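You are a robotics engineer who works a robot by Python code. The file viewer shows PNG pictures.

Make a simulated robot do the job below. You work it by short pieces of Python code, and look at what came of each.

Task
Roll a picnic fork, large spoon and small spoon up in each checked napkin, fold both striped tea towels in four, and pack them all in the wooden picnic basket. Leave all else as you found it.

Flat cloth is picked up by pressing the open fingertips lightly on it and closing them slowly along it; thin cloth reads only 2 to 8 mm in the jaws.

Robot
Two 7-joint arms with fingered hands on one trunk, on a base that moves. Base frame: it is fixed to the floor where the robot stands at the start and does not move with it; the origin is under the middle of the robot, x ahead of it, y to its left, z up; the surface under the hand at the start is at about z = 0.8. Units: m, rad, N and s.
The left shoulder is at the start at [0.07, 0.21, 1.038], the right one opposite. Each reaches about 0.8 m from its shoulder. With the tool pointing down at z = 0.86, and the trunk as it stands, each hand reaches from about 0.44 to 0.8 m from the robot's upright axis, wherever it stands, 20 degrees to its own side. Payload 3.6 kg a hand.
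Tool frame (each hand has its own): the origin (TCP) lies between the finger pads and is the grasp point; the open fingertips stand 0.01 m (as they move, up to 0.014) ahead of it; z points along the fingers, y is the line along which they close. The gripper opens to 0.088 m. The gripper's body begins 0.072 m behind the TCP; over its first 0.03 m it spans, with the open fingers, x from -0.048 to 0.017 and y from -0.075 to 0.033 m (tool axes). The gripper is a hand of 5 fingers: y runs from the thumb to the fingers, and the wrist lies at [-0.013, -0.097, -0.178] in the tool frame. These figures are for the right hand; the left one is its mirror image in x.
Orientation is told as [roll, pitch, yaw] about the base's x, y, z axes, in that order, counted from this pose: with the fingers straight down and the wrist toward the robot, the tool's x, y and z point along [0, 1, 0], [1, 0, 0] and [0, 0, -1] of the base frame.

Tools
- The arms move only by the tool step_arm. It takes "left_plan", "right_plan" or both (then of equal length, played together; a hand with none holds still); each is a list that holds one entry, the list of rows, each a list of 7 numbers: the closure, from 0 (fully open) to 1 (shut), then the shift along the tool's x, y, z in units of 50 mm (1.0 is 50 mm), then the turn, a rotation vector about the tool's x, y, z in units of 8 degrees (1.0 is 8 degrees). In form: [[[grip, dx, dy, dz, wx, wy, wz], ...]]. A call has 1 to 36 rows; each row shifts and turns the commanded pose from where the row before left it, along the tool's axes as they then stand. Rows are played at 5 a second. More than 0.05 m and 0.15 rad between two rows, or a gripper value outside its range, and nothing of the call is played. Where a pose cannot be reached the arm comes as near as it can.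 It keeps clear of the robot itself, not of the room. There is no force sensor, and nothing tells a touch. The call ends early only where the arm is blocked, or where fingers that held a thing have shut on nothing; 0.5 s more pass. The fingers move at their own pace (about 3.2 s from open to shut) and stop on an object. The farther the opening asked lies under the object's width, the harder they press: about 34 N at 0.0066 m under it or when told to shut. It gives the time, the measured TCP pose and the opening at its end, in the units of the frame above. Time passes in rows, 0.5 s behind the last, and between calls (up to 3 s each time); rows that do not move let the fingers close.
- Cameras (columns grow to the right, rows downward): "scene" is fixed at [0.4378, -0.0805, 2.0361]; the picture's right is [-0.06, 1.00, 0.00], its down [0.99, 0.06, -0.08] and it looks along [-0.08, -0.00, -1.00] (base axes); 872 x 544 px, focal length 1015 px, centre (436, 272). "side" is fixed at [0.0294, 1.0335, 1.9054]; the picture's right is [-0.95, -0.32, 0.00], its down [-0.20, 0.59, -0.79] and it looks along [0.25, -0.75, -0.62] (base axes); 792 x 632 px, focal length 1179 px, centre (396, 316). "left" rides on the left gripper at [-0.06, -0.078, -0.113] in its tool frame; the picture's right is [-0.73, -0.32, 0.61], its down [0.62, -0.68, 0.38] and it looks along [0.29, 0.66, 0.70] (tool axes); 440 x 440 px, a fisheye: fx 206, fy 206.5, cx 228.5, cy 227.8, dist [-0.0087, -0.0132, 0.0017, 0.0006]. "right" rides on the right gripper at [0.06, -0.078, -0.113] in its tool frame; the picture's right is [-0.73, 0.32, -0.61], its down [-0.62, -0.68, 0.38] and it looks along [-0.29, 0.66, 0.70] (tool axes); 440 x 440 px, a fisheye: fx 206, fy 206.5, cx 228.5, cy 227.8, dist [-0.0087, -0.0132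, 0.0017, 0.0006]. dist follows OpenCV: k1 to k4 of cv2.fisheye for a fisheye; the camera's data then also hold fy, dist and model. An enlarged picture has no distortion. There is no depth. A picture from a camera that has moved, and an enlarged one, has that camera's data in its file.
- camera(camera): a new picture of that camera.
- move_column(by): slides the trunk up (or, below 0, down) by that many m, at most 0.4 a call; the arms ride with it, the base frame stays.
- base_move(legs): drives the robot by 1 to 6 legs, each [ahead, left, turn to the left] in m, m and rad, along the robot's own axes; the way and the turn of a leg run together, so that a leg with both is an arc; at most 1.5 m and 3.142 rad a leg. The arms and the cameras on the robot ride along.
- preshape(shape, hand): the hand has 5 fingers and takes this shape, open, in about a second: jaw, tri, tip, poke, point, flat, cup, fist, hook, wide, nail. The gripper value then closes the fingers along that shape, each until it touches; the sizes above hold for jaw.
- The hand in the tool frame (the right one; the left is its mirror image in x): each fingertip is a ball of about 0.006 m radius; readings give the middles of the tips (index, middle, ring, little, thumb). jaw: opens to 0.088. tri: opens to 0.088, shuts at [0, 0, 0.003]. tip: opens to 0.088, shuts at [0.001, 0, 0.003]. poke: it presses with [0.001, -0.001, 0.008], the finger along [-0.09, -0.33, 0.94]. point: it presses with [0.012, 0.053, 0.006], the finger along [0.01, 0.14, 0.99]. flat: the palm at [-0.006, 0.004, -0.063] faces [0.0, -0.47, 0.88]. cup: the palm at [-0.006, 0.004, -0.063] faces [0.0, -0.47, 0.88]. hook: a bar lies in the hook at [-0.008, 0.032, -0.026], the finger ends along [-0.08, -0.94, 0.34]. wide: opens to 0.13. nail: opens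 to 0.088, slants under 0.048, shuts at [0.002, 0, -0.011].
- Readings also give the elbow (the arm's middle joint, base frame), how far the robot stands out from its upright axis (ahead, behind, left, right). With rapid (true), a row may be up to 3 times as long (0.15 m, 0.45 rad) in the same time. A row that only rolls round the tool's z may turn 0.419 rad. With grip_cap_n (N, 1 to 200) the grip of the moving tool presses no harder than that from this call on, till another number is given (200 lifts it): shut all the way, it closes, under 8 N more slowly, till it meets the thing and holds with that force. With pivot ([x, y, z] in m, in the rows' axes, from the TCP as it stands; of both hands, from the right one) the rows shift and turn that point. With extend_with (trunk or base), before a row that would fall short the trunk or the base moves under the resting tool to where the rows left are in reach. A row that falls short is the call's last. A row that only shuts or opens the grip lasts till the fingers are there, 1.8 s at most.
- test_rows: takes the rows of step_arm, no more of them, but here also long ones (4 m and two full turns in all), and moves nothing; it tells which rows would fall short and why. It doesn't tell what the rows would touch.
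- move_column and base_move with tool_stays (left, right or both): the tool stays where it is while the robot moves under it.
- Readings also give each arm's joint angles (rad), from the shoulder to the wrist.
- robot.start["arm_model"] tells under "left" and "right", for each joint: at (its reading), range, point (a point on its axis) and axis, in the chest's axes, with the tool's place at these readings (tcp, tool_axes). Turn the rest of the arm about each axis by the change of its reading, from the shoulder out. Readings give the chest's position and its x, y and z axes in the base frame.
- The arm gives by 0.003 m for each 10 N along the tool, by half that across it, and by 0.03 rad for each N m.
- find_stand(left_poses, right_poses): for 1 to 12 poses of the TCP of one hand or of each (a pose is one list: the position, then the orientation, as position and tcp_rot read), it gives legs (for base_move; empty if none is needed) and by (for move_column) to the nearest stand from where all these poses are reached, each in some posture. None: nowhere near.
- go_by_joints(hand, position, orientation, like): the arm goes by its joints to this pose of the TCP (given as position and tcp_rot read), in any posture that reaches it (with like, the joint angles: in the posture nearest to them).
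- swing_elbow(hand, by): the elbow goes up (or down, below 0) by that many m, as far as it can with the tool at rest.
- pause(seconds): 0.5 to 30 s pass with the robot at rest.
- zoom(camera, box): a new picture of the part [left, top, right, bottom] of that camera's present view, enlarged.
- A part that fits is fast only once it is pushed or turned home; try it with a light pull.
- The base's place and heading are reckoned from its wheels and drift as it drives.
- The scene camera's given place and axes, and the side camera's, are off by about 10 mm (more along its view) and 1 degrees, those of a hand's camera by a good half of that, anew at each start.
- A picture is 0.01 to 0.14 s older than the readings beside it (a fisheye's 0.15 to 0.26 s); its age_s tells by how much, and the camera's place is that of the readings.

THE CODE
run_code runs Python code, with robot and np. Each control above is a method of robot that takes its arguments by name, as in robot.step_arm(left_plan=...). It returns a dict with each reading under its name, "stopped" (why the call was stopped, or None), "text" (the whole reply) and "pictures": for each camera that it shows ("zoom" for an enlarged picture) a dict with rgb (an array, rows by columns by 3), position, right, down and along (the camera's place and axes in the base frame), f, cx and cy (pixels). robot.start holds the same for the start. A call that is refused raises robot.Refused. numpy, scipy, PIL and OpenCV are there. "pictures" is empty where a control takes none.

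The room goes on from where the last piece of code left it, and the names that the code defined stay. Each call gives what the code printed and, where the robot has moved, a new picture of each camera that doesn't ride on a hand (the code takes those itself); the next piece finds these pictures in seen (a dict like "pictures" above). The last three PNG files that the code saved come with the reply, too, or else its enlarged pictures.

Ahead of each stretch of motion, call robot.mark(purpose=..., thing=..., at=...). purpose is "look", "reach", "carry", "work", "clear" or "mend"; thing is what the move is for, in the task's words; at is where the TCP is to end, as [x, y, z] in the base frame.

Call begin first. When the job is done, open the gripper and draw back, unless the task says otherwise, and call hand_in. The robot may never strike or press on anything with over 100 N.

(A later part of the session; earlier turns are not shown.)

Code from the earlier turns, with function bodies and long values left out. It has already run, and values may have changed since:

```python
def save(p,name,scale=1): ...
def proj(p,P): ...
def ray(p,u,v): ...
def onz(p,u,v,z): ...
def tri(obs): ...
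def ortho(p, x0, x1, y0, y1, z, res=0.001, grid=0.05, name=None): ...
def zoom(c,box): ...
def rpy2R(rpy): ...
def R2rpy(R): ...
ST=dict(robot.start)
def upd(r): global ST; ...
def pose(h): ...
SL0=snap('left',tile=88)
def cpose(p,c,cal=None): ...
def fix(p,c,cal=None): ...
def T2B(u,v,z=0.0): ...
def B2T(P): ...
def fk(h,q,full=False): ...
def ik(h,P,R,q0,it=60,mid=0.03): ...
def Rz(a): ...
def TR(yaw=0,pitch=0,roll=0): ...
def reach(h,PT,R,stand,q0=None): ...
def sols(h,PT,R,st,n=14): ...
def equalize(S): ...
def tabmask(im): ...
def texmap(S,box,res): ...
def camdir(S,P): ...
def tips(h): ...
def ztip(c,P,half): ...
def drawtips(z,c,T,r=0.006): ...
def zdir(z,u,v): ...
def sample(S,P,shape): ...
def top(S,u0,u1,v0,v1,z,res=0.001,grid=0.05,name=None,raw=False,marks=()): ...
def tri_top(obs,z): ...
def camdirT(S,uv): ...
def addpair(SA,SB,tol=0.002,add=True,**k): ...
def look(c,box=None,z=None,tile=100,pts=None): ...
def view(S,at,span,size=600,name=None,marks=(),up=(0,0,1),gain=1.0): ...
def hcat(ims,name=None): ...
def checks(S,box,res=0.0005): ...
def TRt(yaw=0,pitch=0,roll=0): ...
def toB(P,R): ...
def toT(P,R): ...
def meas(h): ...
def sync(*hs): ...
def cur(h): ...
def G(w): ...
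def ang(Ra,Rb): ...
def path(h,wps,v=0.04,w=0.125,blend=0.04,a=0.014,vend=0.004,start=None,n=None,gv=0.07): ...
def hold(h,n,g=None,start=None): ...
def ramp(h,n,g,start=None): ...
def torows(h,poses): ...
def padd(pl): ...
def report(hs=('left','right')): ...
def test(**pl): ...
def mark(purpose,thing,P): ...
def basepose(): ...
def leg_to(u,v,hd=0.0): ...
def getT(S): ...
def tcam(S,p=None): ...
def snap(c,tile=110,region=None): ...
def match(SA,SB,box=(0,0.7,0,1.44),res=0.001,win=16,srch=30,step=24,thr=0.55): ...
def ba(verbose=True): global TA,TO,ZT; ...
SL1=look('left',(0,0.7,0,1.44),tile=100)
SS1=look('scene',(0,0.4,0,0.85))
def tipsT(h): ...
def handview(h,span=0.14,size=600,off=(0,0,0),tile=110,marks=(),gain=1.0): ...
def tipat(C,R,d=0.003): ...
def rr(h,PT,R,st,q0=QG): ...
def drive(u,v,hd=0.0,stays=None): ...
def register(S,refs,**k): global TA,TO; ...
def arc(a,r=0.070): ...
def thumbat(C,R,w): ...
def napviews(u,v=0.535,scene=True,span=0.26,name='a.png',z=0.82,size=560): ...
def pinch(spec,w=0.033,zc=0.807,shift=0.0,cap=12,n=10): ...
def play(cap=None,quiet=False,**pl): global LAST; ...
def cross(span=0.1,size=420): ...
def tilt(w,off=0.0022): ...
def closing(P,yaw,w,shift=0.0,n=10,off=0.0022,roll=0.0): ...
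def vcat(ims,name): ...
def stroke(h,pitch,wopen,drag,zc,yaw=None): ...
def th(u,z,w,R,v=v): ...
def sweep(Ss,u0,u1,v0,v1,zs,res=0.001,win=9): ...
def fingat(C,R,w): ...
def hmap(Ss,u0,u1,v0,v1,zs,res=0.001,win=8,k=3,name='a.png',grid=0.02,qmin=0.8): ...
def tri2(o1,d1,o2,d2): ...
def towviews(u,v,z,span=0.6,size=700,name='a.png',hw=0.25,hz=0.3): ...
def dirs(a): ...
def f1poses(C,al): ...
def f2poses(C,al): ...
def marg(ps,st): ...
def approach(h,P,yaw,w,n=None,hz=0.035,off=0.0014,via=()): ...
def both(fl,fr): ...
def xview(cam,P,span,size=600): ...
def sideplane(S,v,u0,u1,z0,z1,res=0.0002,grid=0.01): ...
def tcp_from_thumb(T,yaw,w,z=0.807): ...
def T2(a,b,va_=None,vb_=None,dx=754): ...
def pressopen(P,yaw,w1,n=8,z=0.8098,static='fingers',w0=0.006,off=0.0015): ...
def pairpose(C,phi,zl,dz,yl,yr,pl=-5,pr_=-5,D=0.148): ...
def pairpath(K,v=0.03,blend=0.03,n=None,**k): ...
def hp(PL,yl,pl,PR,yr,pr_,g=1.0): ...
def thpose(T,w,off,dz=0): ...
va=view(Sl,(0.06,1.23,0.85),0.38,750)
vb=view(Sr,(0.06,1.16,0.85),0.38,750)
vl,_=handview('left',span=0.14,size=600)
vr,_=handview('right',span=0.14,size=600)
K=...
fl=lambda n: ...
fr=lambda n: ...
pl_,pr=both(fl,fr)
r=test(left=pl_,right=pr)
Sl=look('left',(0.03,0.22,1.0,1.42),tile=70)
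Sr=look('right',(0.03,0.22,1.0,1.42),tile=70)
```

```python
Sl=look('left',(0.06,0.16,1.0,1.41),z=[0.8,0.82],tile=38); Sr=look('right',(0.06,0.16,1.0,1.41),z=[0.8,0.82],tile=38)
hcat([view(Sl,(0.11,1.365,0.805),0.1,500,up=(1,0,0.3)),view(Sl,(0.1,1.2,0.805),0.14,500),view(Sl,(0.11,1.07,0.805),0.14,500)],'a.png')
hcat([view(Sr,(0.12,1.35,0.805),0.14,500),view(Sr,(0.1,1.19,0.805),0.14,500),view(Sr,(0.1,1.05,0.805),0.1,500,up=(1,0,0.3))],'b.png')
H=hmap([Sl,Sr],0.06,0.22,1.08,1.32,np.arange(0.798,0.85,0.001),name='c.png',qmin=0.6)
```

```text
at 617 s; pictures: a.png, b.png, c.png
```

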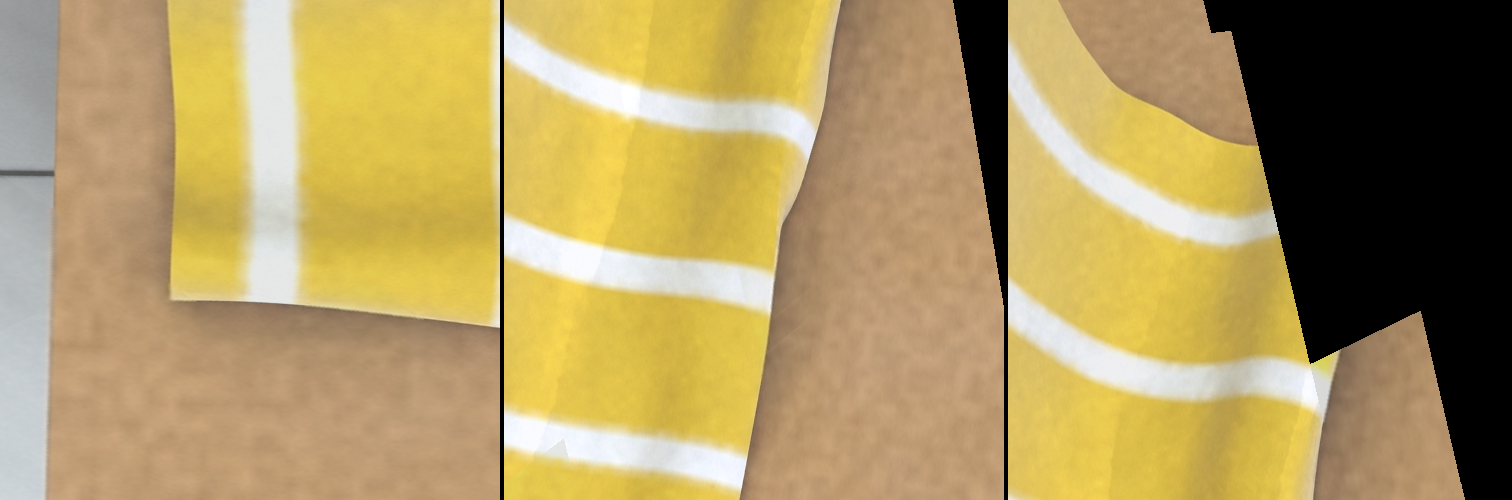

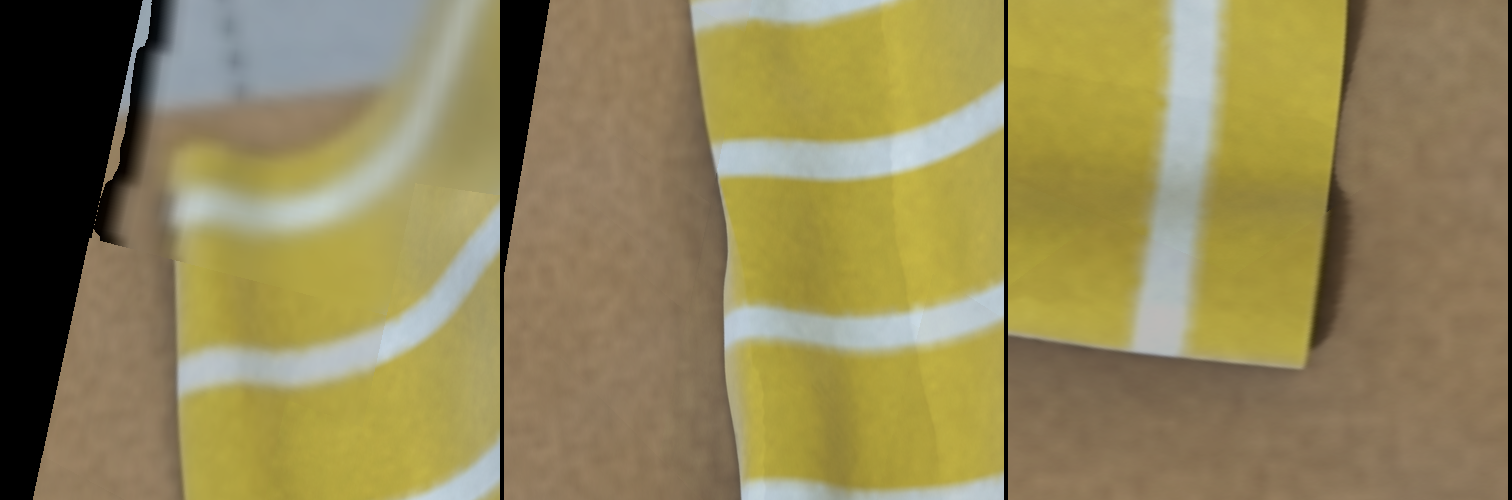

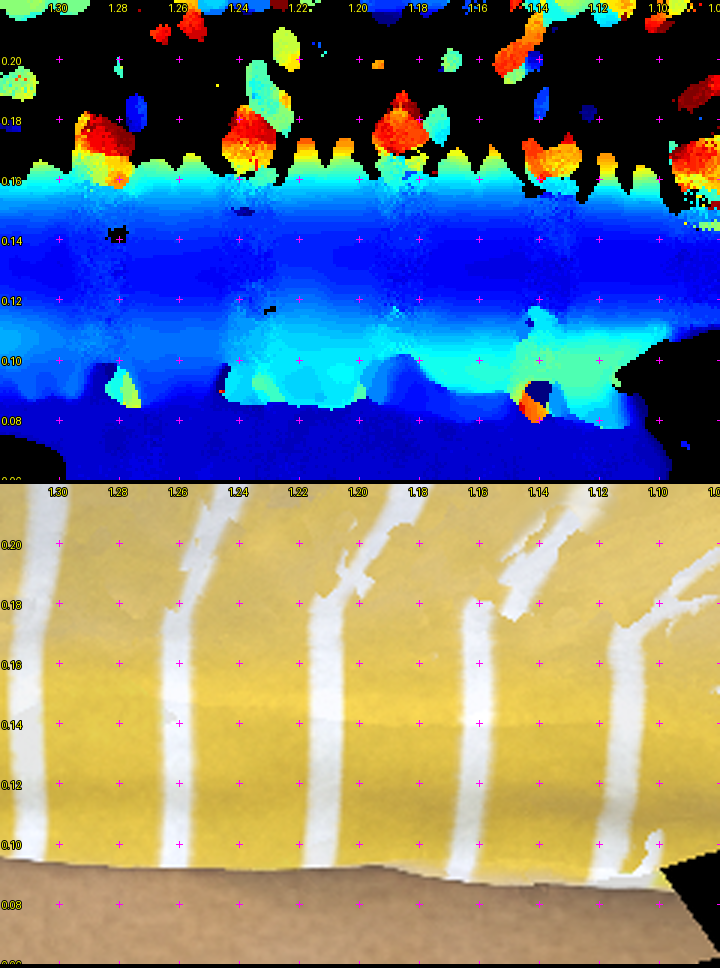

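```python
mark('work','yellow striped tea towel',(0.15,1.205,0.815))
K=[hp((0.352,1.349,0.990),-10,-12,(0.352,1.053,0.990),10,-12)]
a1,b1=pairpath(K,v=0.024)
st_l,st_r=a1[-1],b1[-1]
K2=[hp((0.318,1.351,0.986),-9,-8,(0.318,1.055,0.986),9,-8),hp((0.25,1.353,0.948),-7,0,(0.25,1.057,0.948),7,0),hp((0.162,1.355,0.858),-4,17,(0.158,1.058,0.858),4,17)]
fl=lambda n: path('left',[k[0]+(0.022,) for k in K2],start=st_l,blend=0.03,n=n); fr=lambda n: path('right',[k[1]+(0.022,) for k in K2],start=st_r,blend=0.03,n=n)
a2,b2=both(fl,fr)
r=test(left=a1+a2,right=b1+b2)
if 'every row' in r['text']:
    try: play(left=a1+a2,right=b1+b2,cap=14)
    except RuntimeError: pass
Sl=look('left',(0.04,0.38,0.98,1.42),tile=90); Sr=look('right',(0.04,0.38,0.98,1.42),tile=90)
hcat([top(Sl,0.03,0.40,0.95,1.42,0.803,res=0.0008),top(Sr,0.03,0.40,0.95,1.42,0.803,res=0.0008)],'a.png')
hcat([view(Sl,(0.2,1.25,0.82),0.4,650),view(Sr,(0.2,1.16,0.82),0.4,650)],'b.png')
```

```text
test n=25: every row is in reach
left fingertips at the last pose, as now bent (base frame): [[0.554, 0.97, 0.852], [0.555, 0.985, 0.853], [0.553, 0.999, 0.858], [0.559, 1.01, 0.867], [0.544, 0.976, 0.858]]
right fingertips at the last pose, as now bent (base frame): [[0.518, 0.687, 0.853], [0.518, 0.673, 0.853], [0.513, 0.659, 0.856], [0.517, 0.647, 0.866], [0.509, 0.682, 0.859]]
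left at [0.1618 1.3537 0.8582] rpy [ 0.1 17.1 -4.2] off(mm) [-0.2 -1.3  0.2] ang 0.005 w 0.0017 q [ 1.8   0.75 -2.07  1.9   1.28 -1.04  1.18]
right at [0.1564 1.0574 0.8582] rpy [-0.  16.9  4.1] off(mm) [-1.6 -0.6  0.2] ang 0.002 w 0.0062 q [ 1.84  0.69 -2.13  1.92  1.28 -1.01  1.26]
at 623 s; pictures: scene, side, a.png, b.png
```

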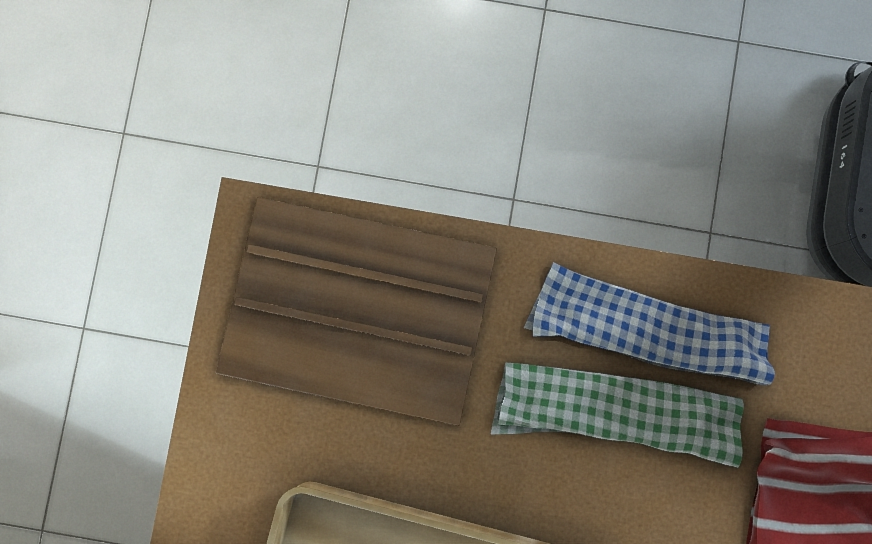

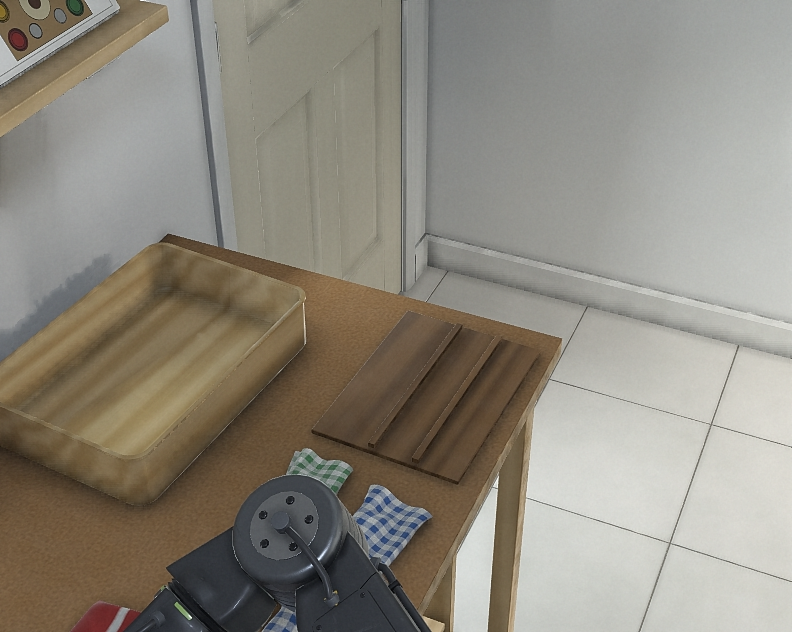

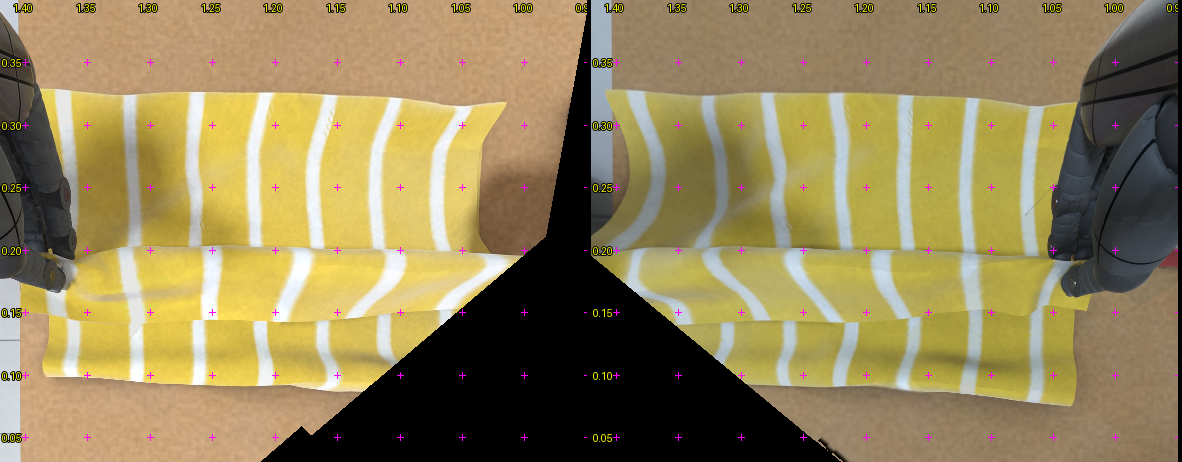

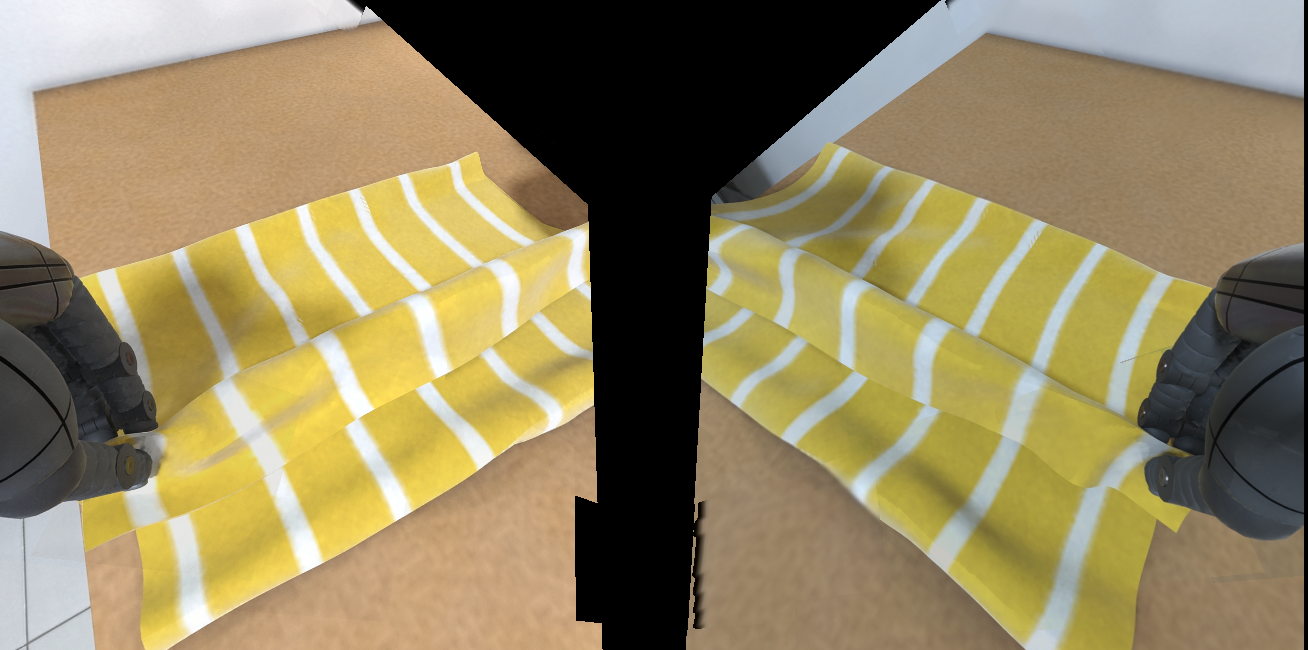

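```python
mark('mend','yellow striped tea towel',(-0.045,1.2,1.19))
K=[hp((0.18,1.351,0.99),-10,-5,(0.18,1.055,0.99),10,-5),hp((0.115,1.348,1.2),-24,-20,(0.115,1.052,1.2),24,-20),hp((0.056,1.346,1.275),-30,-25,(0.056,1.05,1.275),30,-25)]
pl_,pr=pairpath(K,v=0.028,blend=0.04)
r=test(left=pl_,right=pr)
if 'every row' in r['text']:
    try: play(left=pl_,right=pr,cap=14)
    except RuntimeError: pass
    drive(-0.443,1.196,0.004)
    Sl=look('left',(0.0,0.6,0.7,1.4),tile=130); Sr=look('right',(0.0,0.6,0.6,1.4),tile=130)
    try: register(Sr,[SL1,SL0,SS1],srch=15)
    except Exception as e: print('reg',e)
    sync(); report(); print(basepose())
Sl=look('left',(-0.08,0.05,1.0,1.4),z=[0.8,0.88],tile=70); Sr=look('right',(-0.08,0.05,1.0,1.4),z=[0.8,0.88],tile=70)
va=view(Sl,(-0.04,1.23,0.84),0.42,750); vb=view(Sr,(-0.04,1.16,0.84),0.42,750)
hcat([va,vb],'a.png')
```

```text
test n=20: every row is in reach
left fingertips at the last pose, as now bent (base frame): [[0.446, 0.97, 1.275], [0.453, 0.983, 1.275], [0.457, 0.998, 1.275], [0.462, 1.009, 1.285], [0.439, 0.98, 1.272]]
right fingertips at the last pose, as now bent (base frame): [[0.414, 0.692, 1.276], [0.42, 0.68, 1.276], [0.421, 0.665, 1.276], [0.423, 0.653, 1.287], [0.407, 0.684, 1.275]]
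left at [0.0569 1.345  1.2747] rpy [  0.  -24.9 -30.1] off(mm) [ 0.9 -1.  -0.3] ang 0.003 w 0.0017 q [ 2.52  1.13 -1.55  2.16  1.78 -1.17  0.7 ]
right at [0.0553 1.0484 1.2755] rpy [  0.1 -24.8  30. ] off(mm) [-0.7 -1.6  0.5] ang 0.004 w 0.0062 q [ 2.6   1.13 -1.63  2.16  1.79 -1.14  0.71]
drive None [-0.4411  1.1965  0.0002] 629.6
right left 79 79 shift [-0.0001  0.0011] sd [0.0006 0.0005] score 0.77
right left 88 88 shift [-0.0014  0.0007] sd [0.0006 0.0004] score 0.75
right scene 11 11 shift [-0.0019 -0.0002] sd [0.0004 0.0003] score 0.64
registered: shift [-0.0008  0.0008] turn -0.0020 n 178
left at [-0.0471  1.3469  1.2753] rpy [ -0.  -24.9 -30.2] off(mm) [0. 0. 0.] ang 0.000 w 0.0017 q [ 2.52  1.13 -1.55  2.16  1.78 -1.17  0.71]
right at [-0.0487  1.0506  1.2754] rpy [  0.1 -24.9  29.9] off(mm) [0. 0. 0.] ang 0.000 w 0.0062 q [ 2.6   1.13 -1.63  2.16  1.79 -1.14  0.71]
[-0.441   1.1989 -0.0017]
at 632 s; pictures: scene, side, a.png
```

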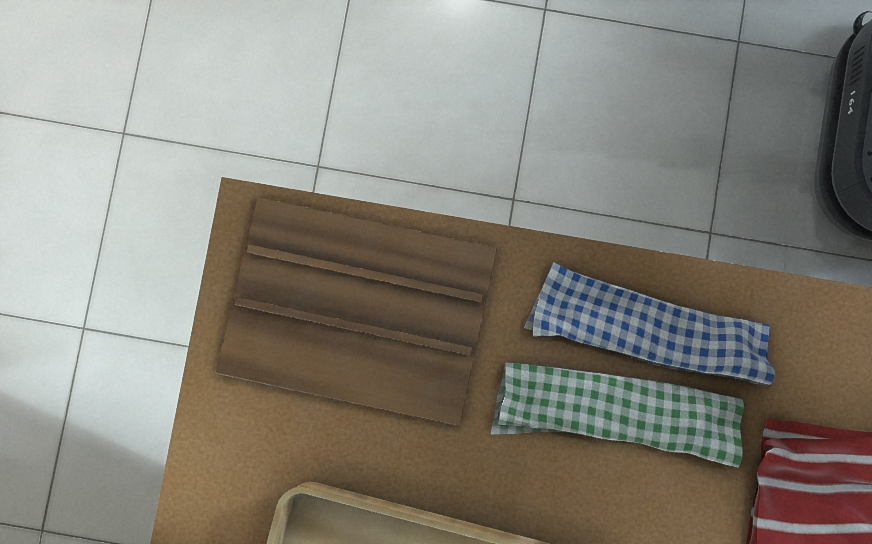

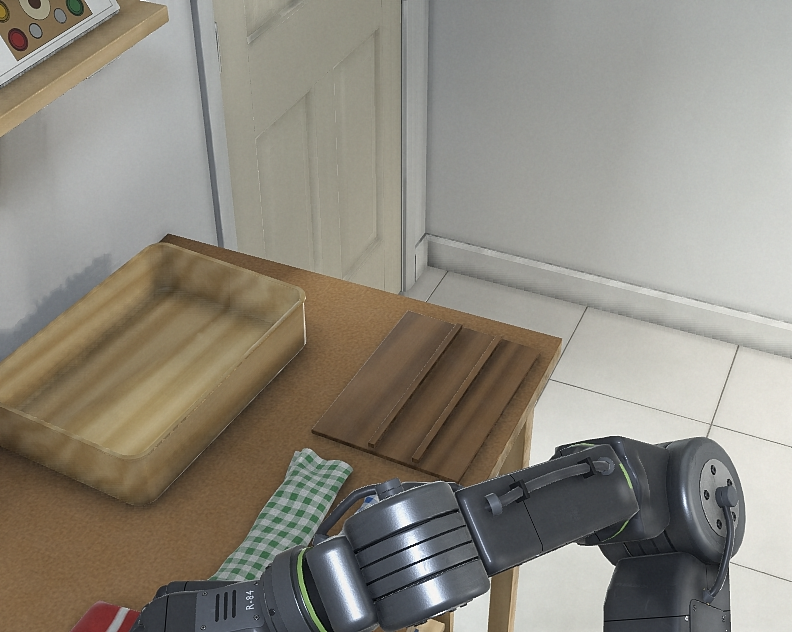

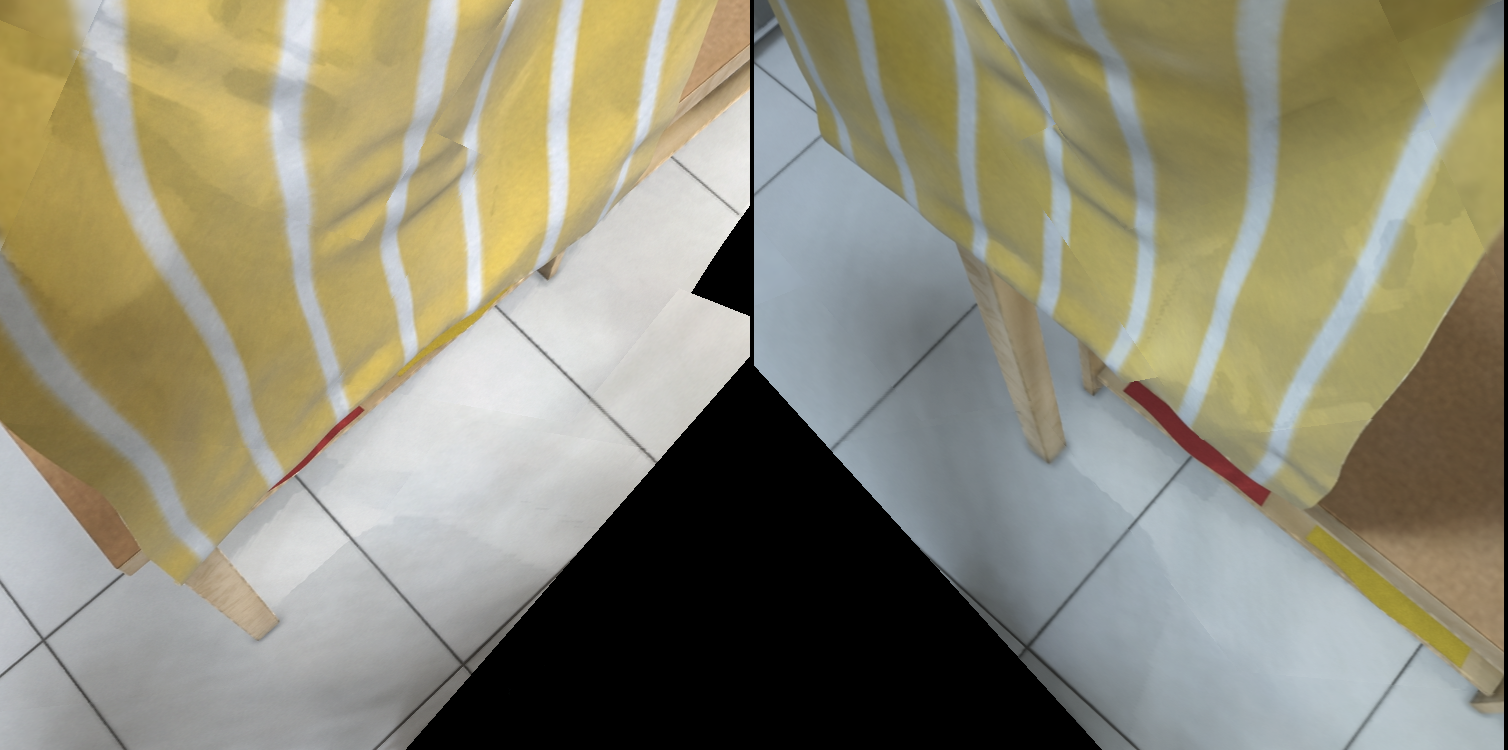

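```python
mark('work','yellow striped tea towel',(0.31,1.2,1.0))
W_=[((-0.063,1.255),(32,-26),0.012),((-0.063,1.185),(30,-22),0.018),((0.05,1.19),(24,-18),0.02),((0.15,1.18),(20,-15),0.018)]
fl=lambda n: path('left',[((u,1.347,z),TRt(-y,p),1.0,s) for (u,z),(y,p),s in W_],blend=0.015,n=n)
fr=lambda n: path('right',[((u,1.051,z),TRt(y,p),1.0,s) for (u,z),(y,p),s in W_],blend=0.015,n=n)
pl_,pr=both(fl,fr)
r=test(left=pl_,right=pr)
if 'every row' in r['text']:
    try: play(left=pl_,right=pr,cap=14)
    except RuntimeError: pass
Sl=look('left',(-0.04,0.18,1.0,1.42),tile=70); Sr=look('right',(-0.04,0.18,1.0,1.42),tile=70)
hcat([top(Sl,-0.05,0.25,0.98,1.42,0.803,res=0.0006),top(Sr,-0.05,0.25,0.98,1.42,0.803,res=0.0006)],'a.png')
H=hmap([Sl,Sr],-0.02,0.14,1.08,1.32,np.arange(0.798,0.85,0.001),name='c.png',qmin=0.6)
```

```text
test n=18: every row is in reach
left fingertips at the last pose, as now bent (base frame): [[0.541, 0.961, 1.178], [0.545, 0.976, 1.178], [0.547, 0.991, 1.18], [0.55, 1.002, 1.19], [0.532, 0.97, 1.178]]
right fingertips at the last pose, as now bent (base frame): [[0.511, 0.682, 1.179], [0.514, 0.668, 1.179], [0.512, 0.654, 1.18], [0.514, 0.642, 1.191], [0.502, 0.675, 1.181]]
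left at [0.1504 1.3471 1.1794] rpy [  0.3 -15.  -20. ] off(mm) [ 0.4  0.1 -0.6] ang 0.005 w 0.0017 q [ 2.2   0.8  -1.77  1.69  1.52 -1.01  0.64]
right at [0.1501 1.0511 1.1796] rpy [  0.1 -14.9  20. ] off(mm) [ 0.1  0.1 -0.4] ang 0.003 w 0.0062 q [ 2.25  0.79 -1.84  1.68  1.56 -0.96  0.64]
at 637 s; pictures: scene, side, a.png, c.png
```

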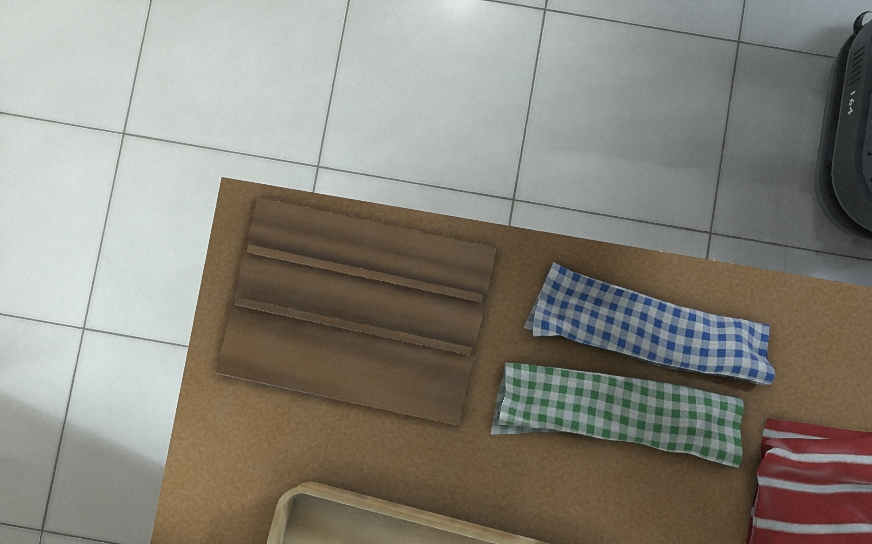

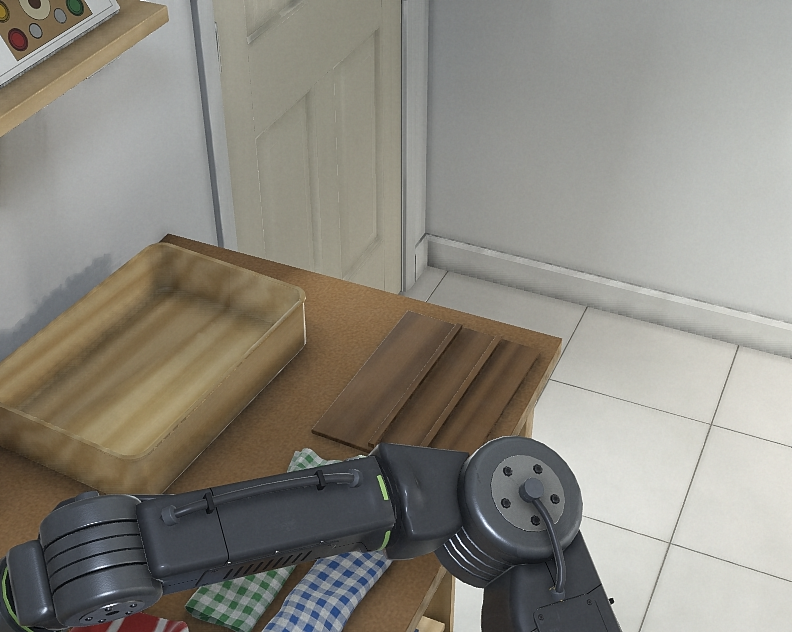

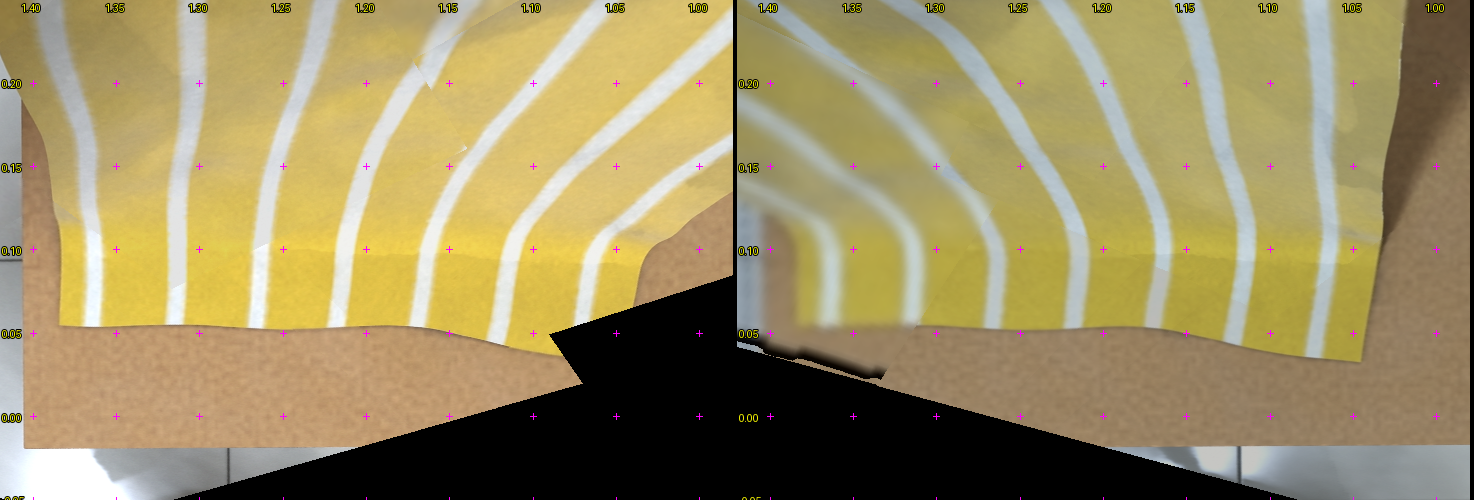

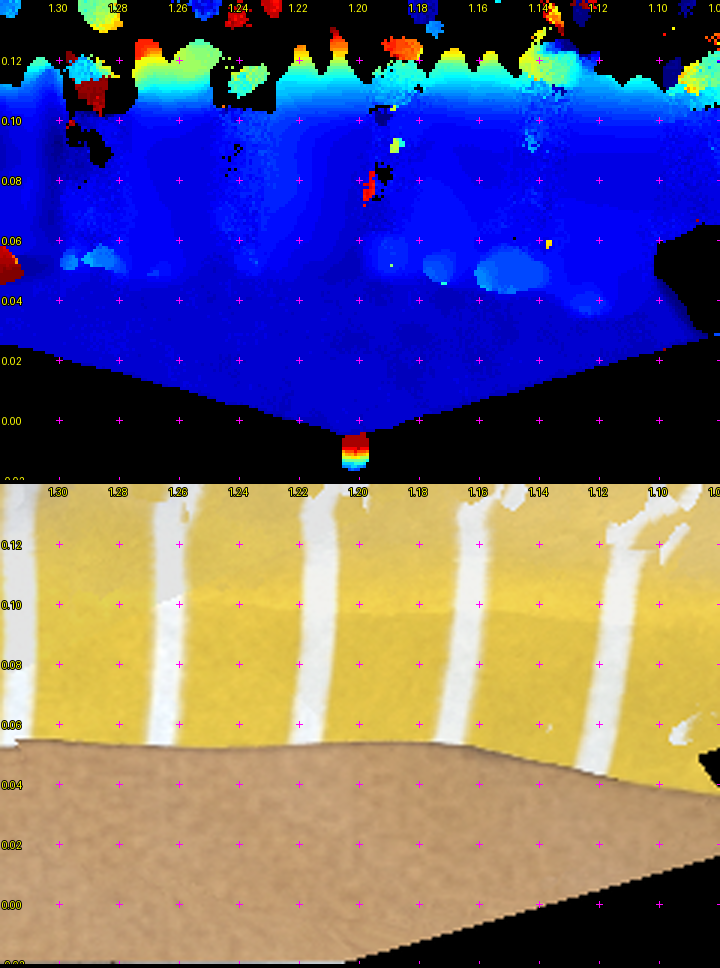

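```python
K=[hp((0.318,1.352,0.992),-10,-20,(0.308,1.056,1.002),10,-20)]
a1,b1=pairpath(K,v=0.024)
st_l,st_r=a1[-1],b1[-1]
K2=[hp((0.285,1.354,0.988),-9,-14,(0.272,1.058,0.996),9,-14),hp((0.212,1.356,0.95),-7,0,(0.196,1.06,0.955),7,0),hp((0.128,1.358,0.86),-4,17,(0.107,1.061,0.86),4,17)]
fl=lambda n: path('left',[k[0]+(0.022,) for k in K2],start=st_l,blend=0.03,n=n); fr=lambda n: path('right',[k[1]+(0.022,) for k in K2],start=st_r,blend=0.03,n=n)
a2,b2=both(fl,fr)
r=test(left=a1+a2,right=b1+b2)
if 'every row' in r['text']:
    try: play(left=a1+a2,right=b1+b2,cap=14)
    except RuntimeError: pass
Sl=look('left',(0.0,0.34,0.98,1.42),tile=90); Sr=look('right',(0.0,0.34,0.98,1.42),tile=90)
hcat([top(Sl,0.0,0.37,0.95,1.42,0.803,res=0.0008),top(Sr,0.0,0.37,0.95,1.42,0.803,res=0.0008)],'a.png')
hcat([view(Sl,(0.16,1.25,0.82),0.4,650),view(Sr,(0.16,1.16,0.82),0.4,650)],'b.png')
```

```text
test n=27: every row is in reach
left fingertips at the last pose, as now bent (base frame): [[0.52, 0.977, 0.853], [0.521, 0.992, 0.855], [0.519, 1.007, 0.859], [0.525, 1.018, 0.868], [0.51, 0.983, 0.86]]
right fingertips at the last pose, as now bent (base frame): [[0.469, 0.694, 0.854], [0.469, 0.68, 0.854], [0.464, 0.666, 0.858], [0.469, 0.654, 0.868], [0.46, 0.69, 0.86]]
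left at [0.1279 1.3585 0.8593] rpy [ 0.2 17.  -3.9] off(mm) [-0.1  0.5 -0.7] ang 0.003 w 0.0017 q [ 1.74  0.64 -2.02  1.59  1.4  -1.    0.96]
right at [0.1071 1.0605 0.8603] rpy [-0.2 17.1  3.7] off(mm) [ 0.1 -0.5  0.3] ang 0.005 w 0.0062 q [ 1.8   0.6  -2.1   1.67  1.4  -0.98  1.09]
at 644 s; pictures: scene, side, a.png, b.png
```

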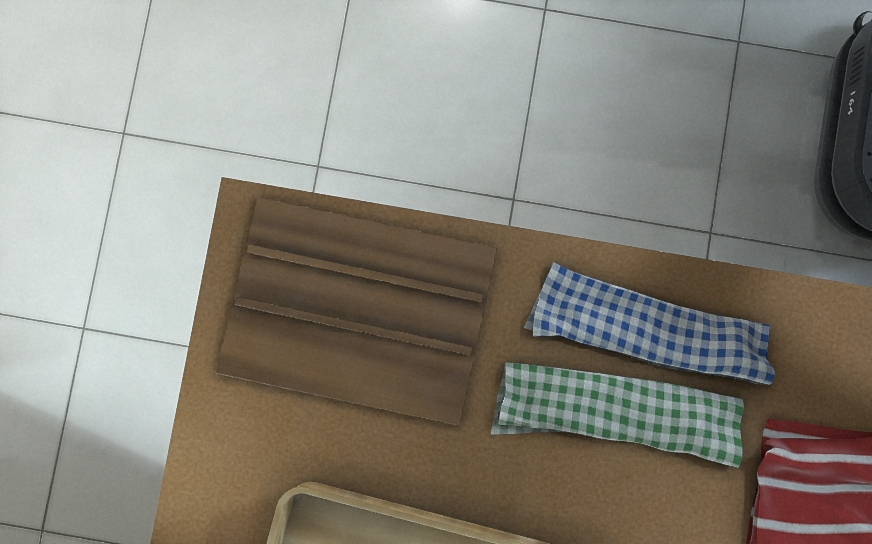

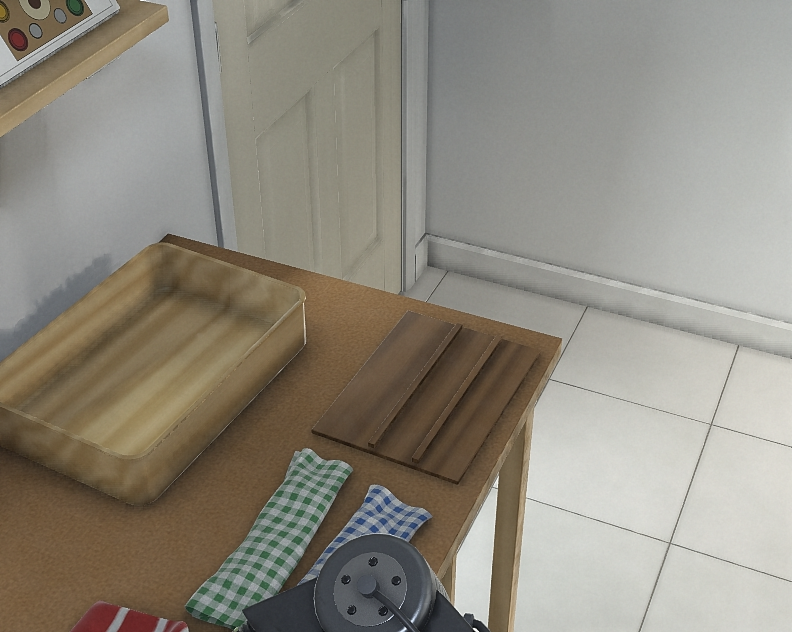

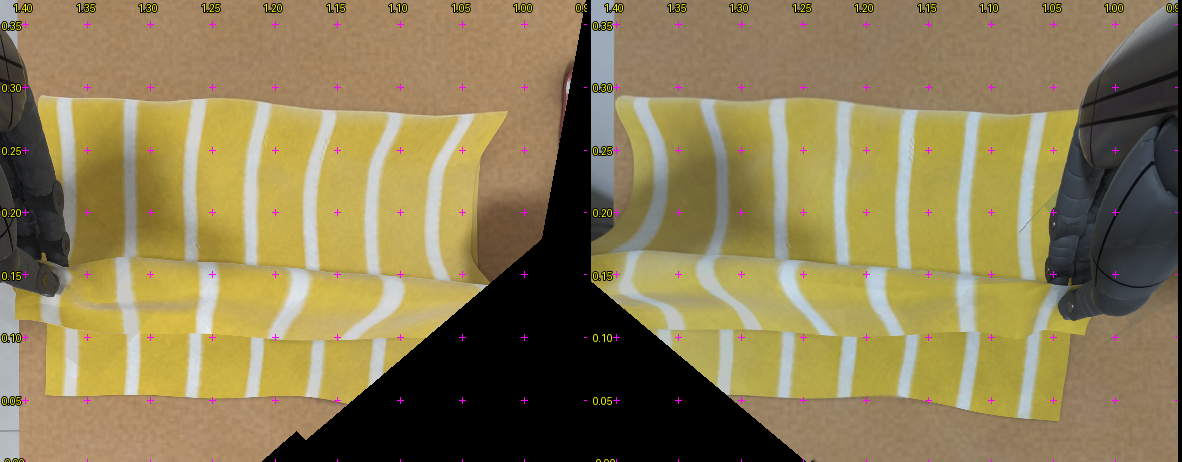

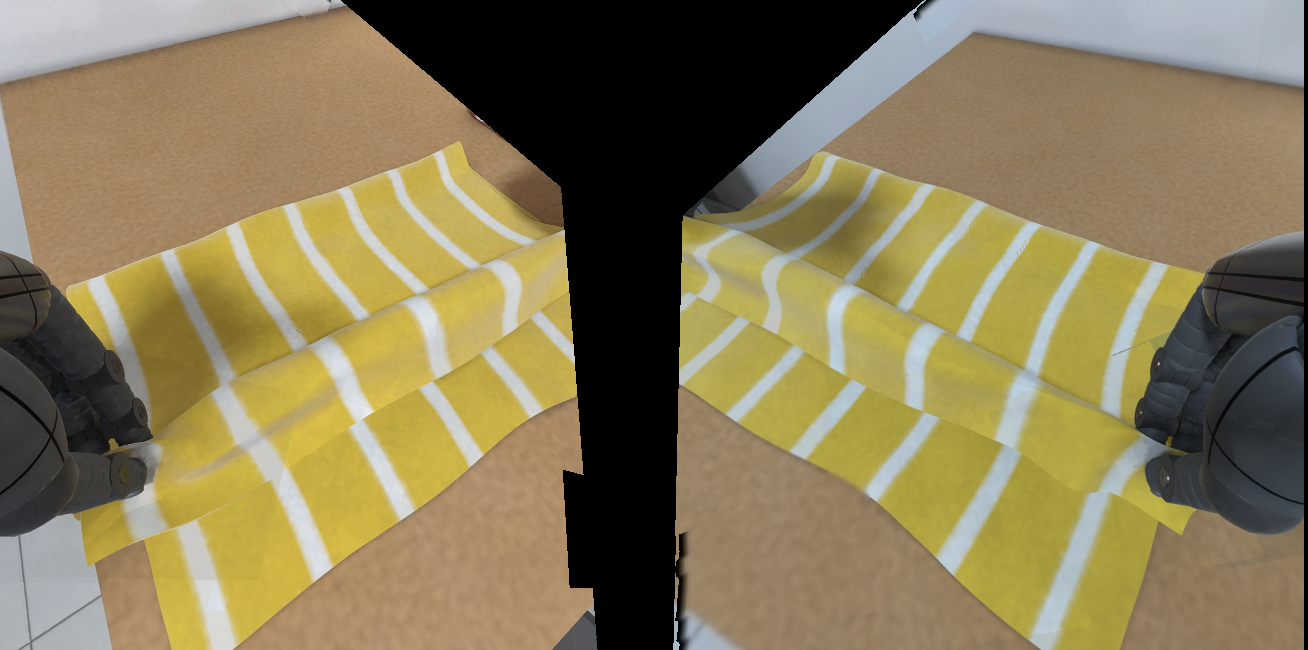

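```python
PL=np.array([0.115,1.360,0.813]); PR=np.array([0.093,1.063,0.813])
K=[hp((0.114,1.360,0.835),-2,14,(0.092,1.063,0.835),0,14),hp(PL,0,-3,PR,-3,-3)]
pl_,pr=pairpath(K,v=0.012,blend=0.01)
pl_+=pressopen(PL,0,0.05,n=10,z=0.8100); pr+=pressopen(PR,-3,0.047,n=10,z=0.8100)
pl_+=[pl_[-1]]*3; pr+=[pr[-1]]*3
fl=lambda n: path('left',[(pl_[-1][0]+[0,0,0.04],None,G(0.052),0.02),((0.09,1.31,0.91),TRt(-8,0),G(0.052))],start=pl_[-1],n=n,blend=0.02)
fr=lambda n: path('right',[(pr[-1][0]+[0,0,0.04],None,G(0.05),0.02),((0.10,1.06,0.91),TRt(25,0),G(0.054))],start=pr[-1],n=n,blend=0.02)
l2,r2=both(fl,fr)
r=test(left=pl_+l2,right=pr+r2)
if 'every row' in r['text']:
    try:
        play(left=pl_,right=pr,cap=14)
        mark('clear','yellow striped tea towel',(0.095,1.185,0.91))
        play(left=l2,right=r2)
    except RuntimeError: pass
Sl=look('left',(0.0,0.34,0.98,1.42),tile=90); Sr=look('right',(0.0,0.34,0.98,1.42),tile=90)
hcat([top(Sl,0.0,0.37,0.97,1.42,0.805,res=0.0007),top(Sr,0.0,0.37,0.97,1.42,0.805,res=0.0007)],'a.png')
hcat([view(Sl,(0.15,1.22,0.81),0.45,650),view(Sr,(0.15,1.18,0.81),0.45,650)],'b.png')
```

```text
test n=30: every row is in reach
left fingertips at the last pose, as now bent (base frame): [[0.478, 0.933, 0.905], [0.479, 0.948, 0.906], [0.478, 0.963, 0.909], [0.482, 0.974, 0.919], [0.467, 0.94, 0.908]]
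right fingertips at the last pose, as now bent (base frame): [[0.462, 0.697, 0.907], [0.466, 0.684, 0.907], [0.466, 0.669, 0.909], [0.472, 0.658, 0.92], [0.454, 0.689, 0.91]]
left at [0.0926 1.3601 0.8116] rpy [ 0.  -1.3 -0.2] off(mm) [-0.4  0.1  1.6] ang 0.003 w 0.037 q [ 1.62  0.77 -2.08  1.94  0.66 -0.99  1.59]
right at [0.0734 1.0638 0.8114] rpy [ 0.  -1.4 -2.9] off(mm) [ 0.9 -0.3  1.4] ang 0.002 w 0.0213 q [ 1.68  0.66 -2.17  2.    0.65 -1.07  1.79]
left at [0.0894 1.3103 0.9098] rpy [ 0.1  0.1 -7.9] off(mm) [-0.6  0.3 -0.2] ang 0.003 w 0.0518 q [ 1.84  0.71 -2.01  2.    0.98 -1.04  1.38]
right at [0.1007 1.0596 0.9101] rpy [ 0.   0.1 24.9] off(mm) [ 0.7 -0.4  0.1] ang 0.002 w 0.0535 q [ 1.97  0.77 -2.19  1.93  1.18 -0.69  0.95]
at 652 s; pictures: scene, side, a.png, b.png
```

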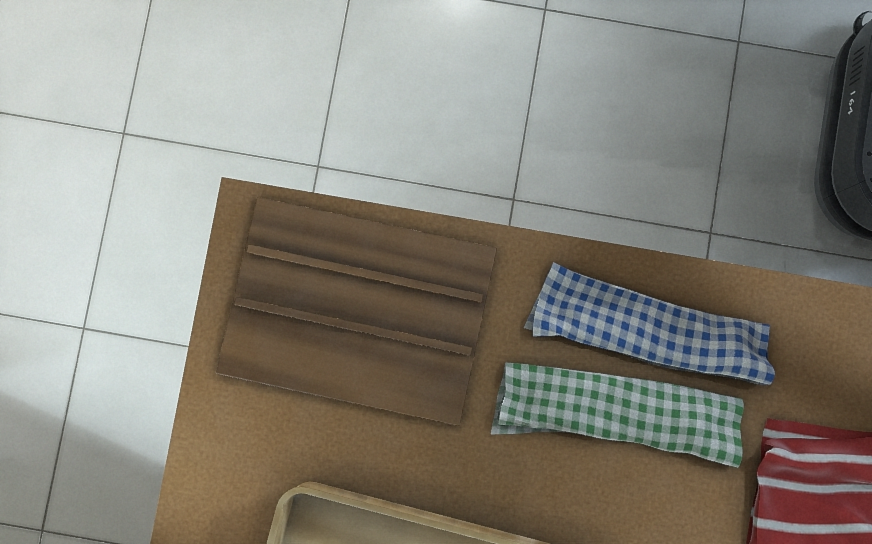

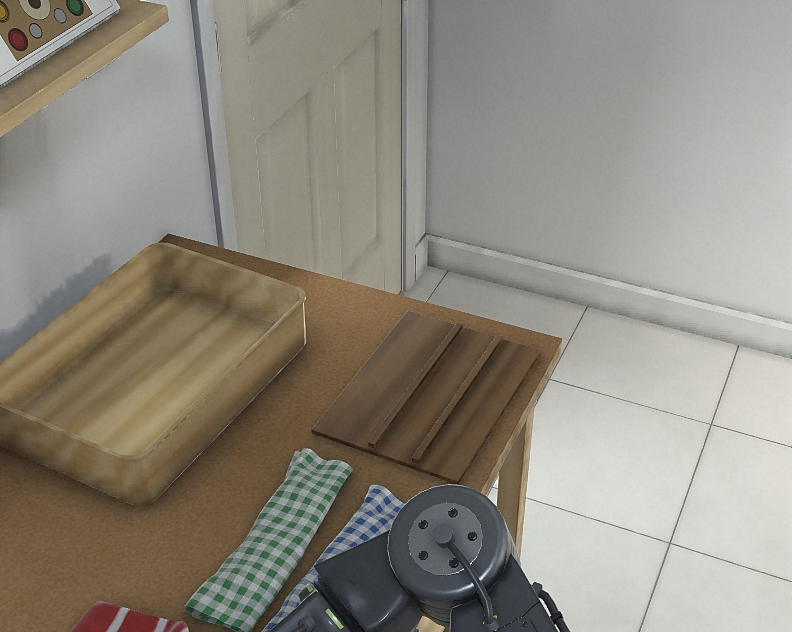

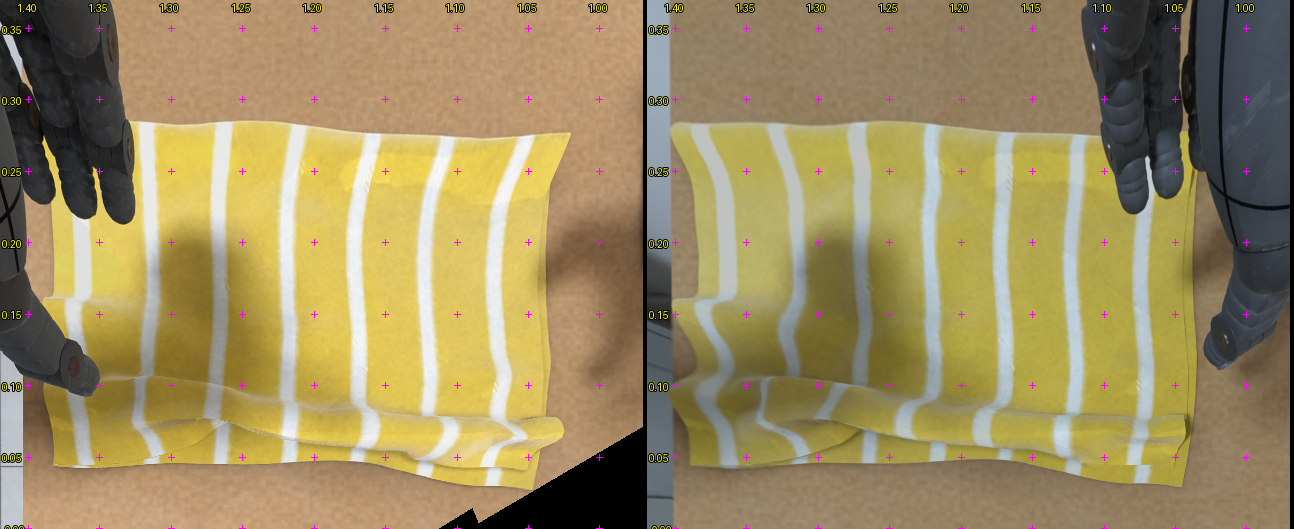

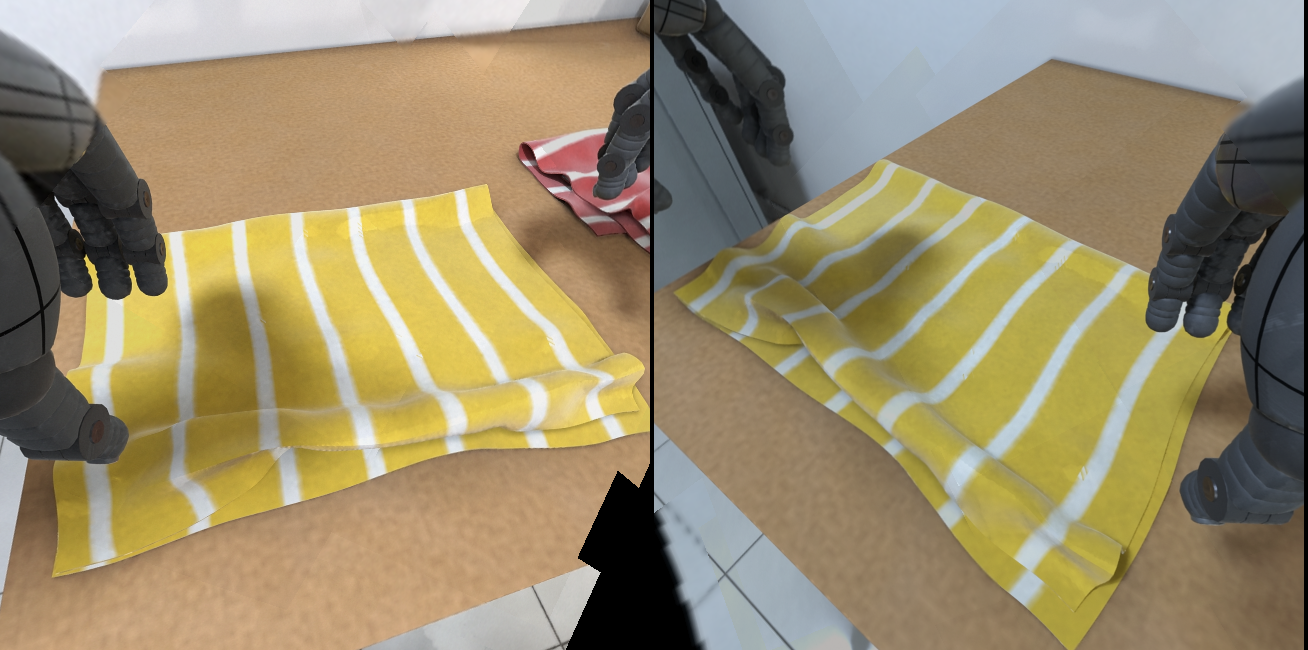

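```python
mark('reach','yellow striped tea towel',(0.16,1.08,0.87))
drive(-0.378,1.115,0.0)
Sl=look('left',(0.0,0.6,0.8,1.4),tile=130); Sr=look('right',(0.0,0.6,0.6,1.4),tile=130)
try: register(Sr,[SL1,SL0,SS1],srch=15)
except Exception as e: print('reg',e)
sync(); report(); print(basepose(),ST['chest position'])
Sl=look('left',(0.01,0.3,1.0,1.2),tile=80); Sr=look('right',(0.01,0.3,1.0,1.2),tile=80)
hcat([top(Sl,0.0,0.31,1.0,1.2,0.805,res=0.0005,grid=0.02),top(Sr,0.0,0.31,1.0,1.2,0.805,res=0.0005,grid=0.02),view(Sr,(0.08,1.06,0.81),0.14,620)],'a.png')
```

```text
drive None [-0.3804  1.1124 -0.0007] 653.5
right left 69 69 shift [0.0003 0.0001] sd [0.0006 0.0005] score 0.75
right left 74 70 shift [-0.001  -0.0001] sd [0.0006 0.0008] score 0.76
right scene few 2
registered: shift [-0.0004  0.    ] turn -0.0018 n 139
left at [0.1528 1.2289 0.9099] rpy [ 0.1  0.  -7.9] off(mm) [0. 0. 0.] ang 0.000 w 0.0518 q [ 1.84  0.71 -2.01  2.    0.98 -1.03  1.38]
right at [0.164  0.9783 0.9105] rpy [ 0.   0.  25.1] off(mm) [0. 0. 0.] ang 0.000 w 0.0535 q [ 1.97  0.77 -2.19  1.93  1.18 -0.69  0.95]
[-0.3804  1.1138 -0.0026] [-0.0124, 0.7958, 1.1221]
at 653 s; pictures: scene, side, a.png
```

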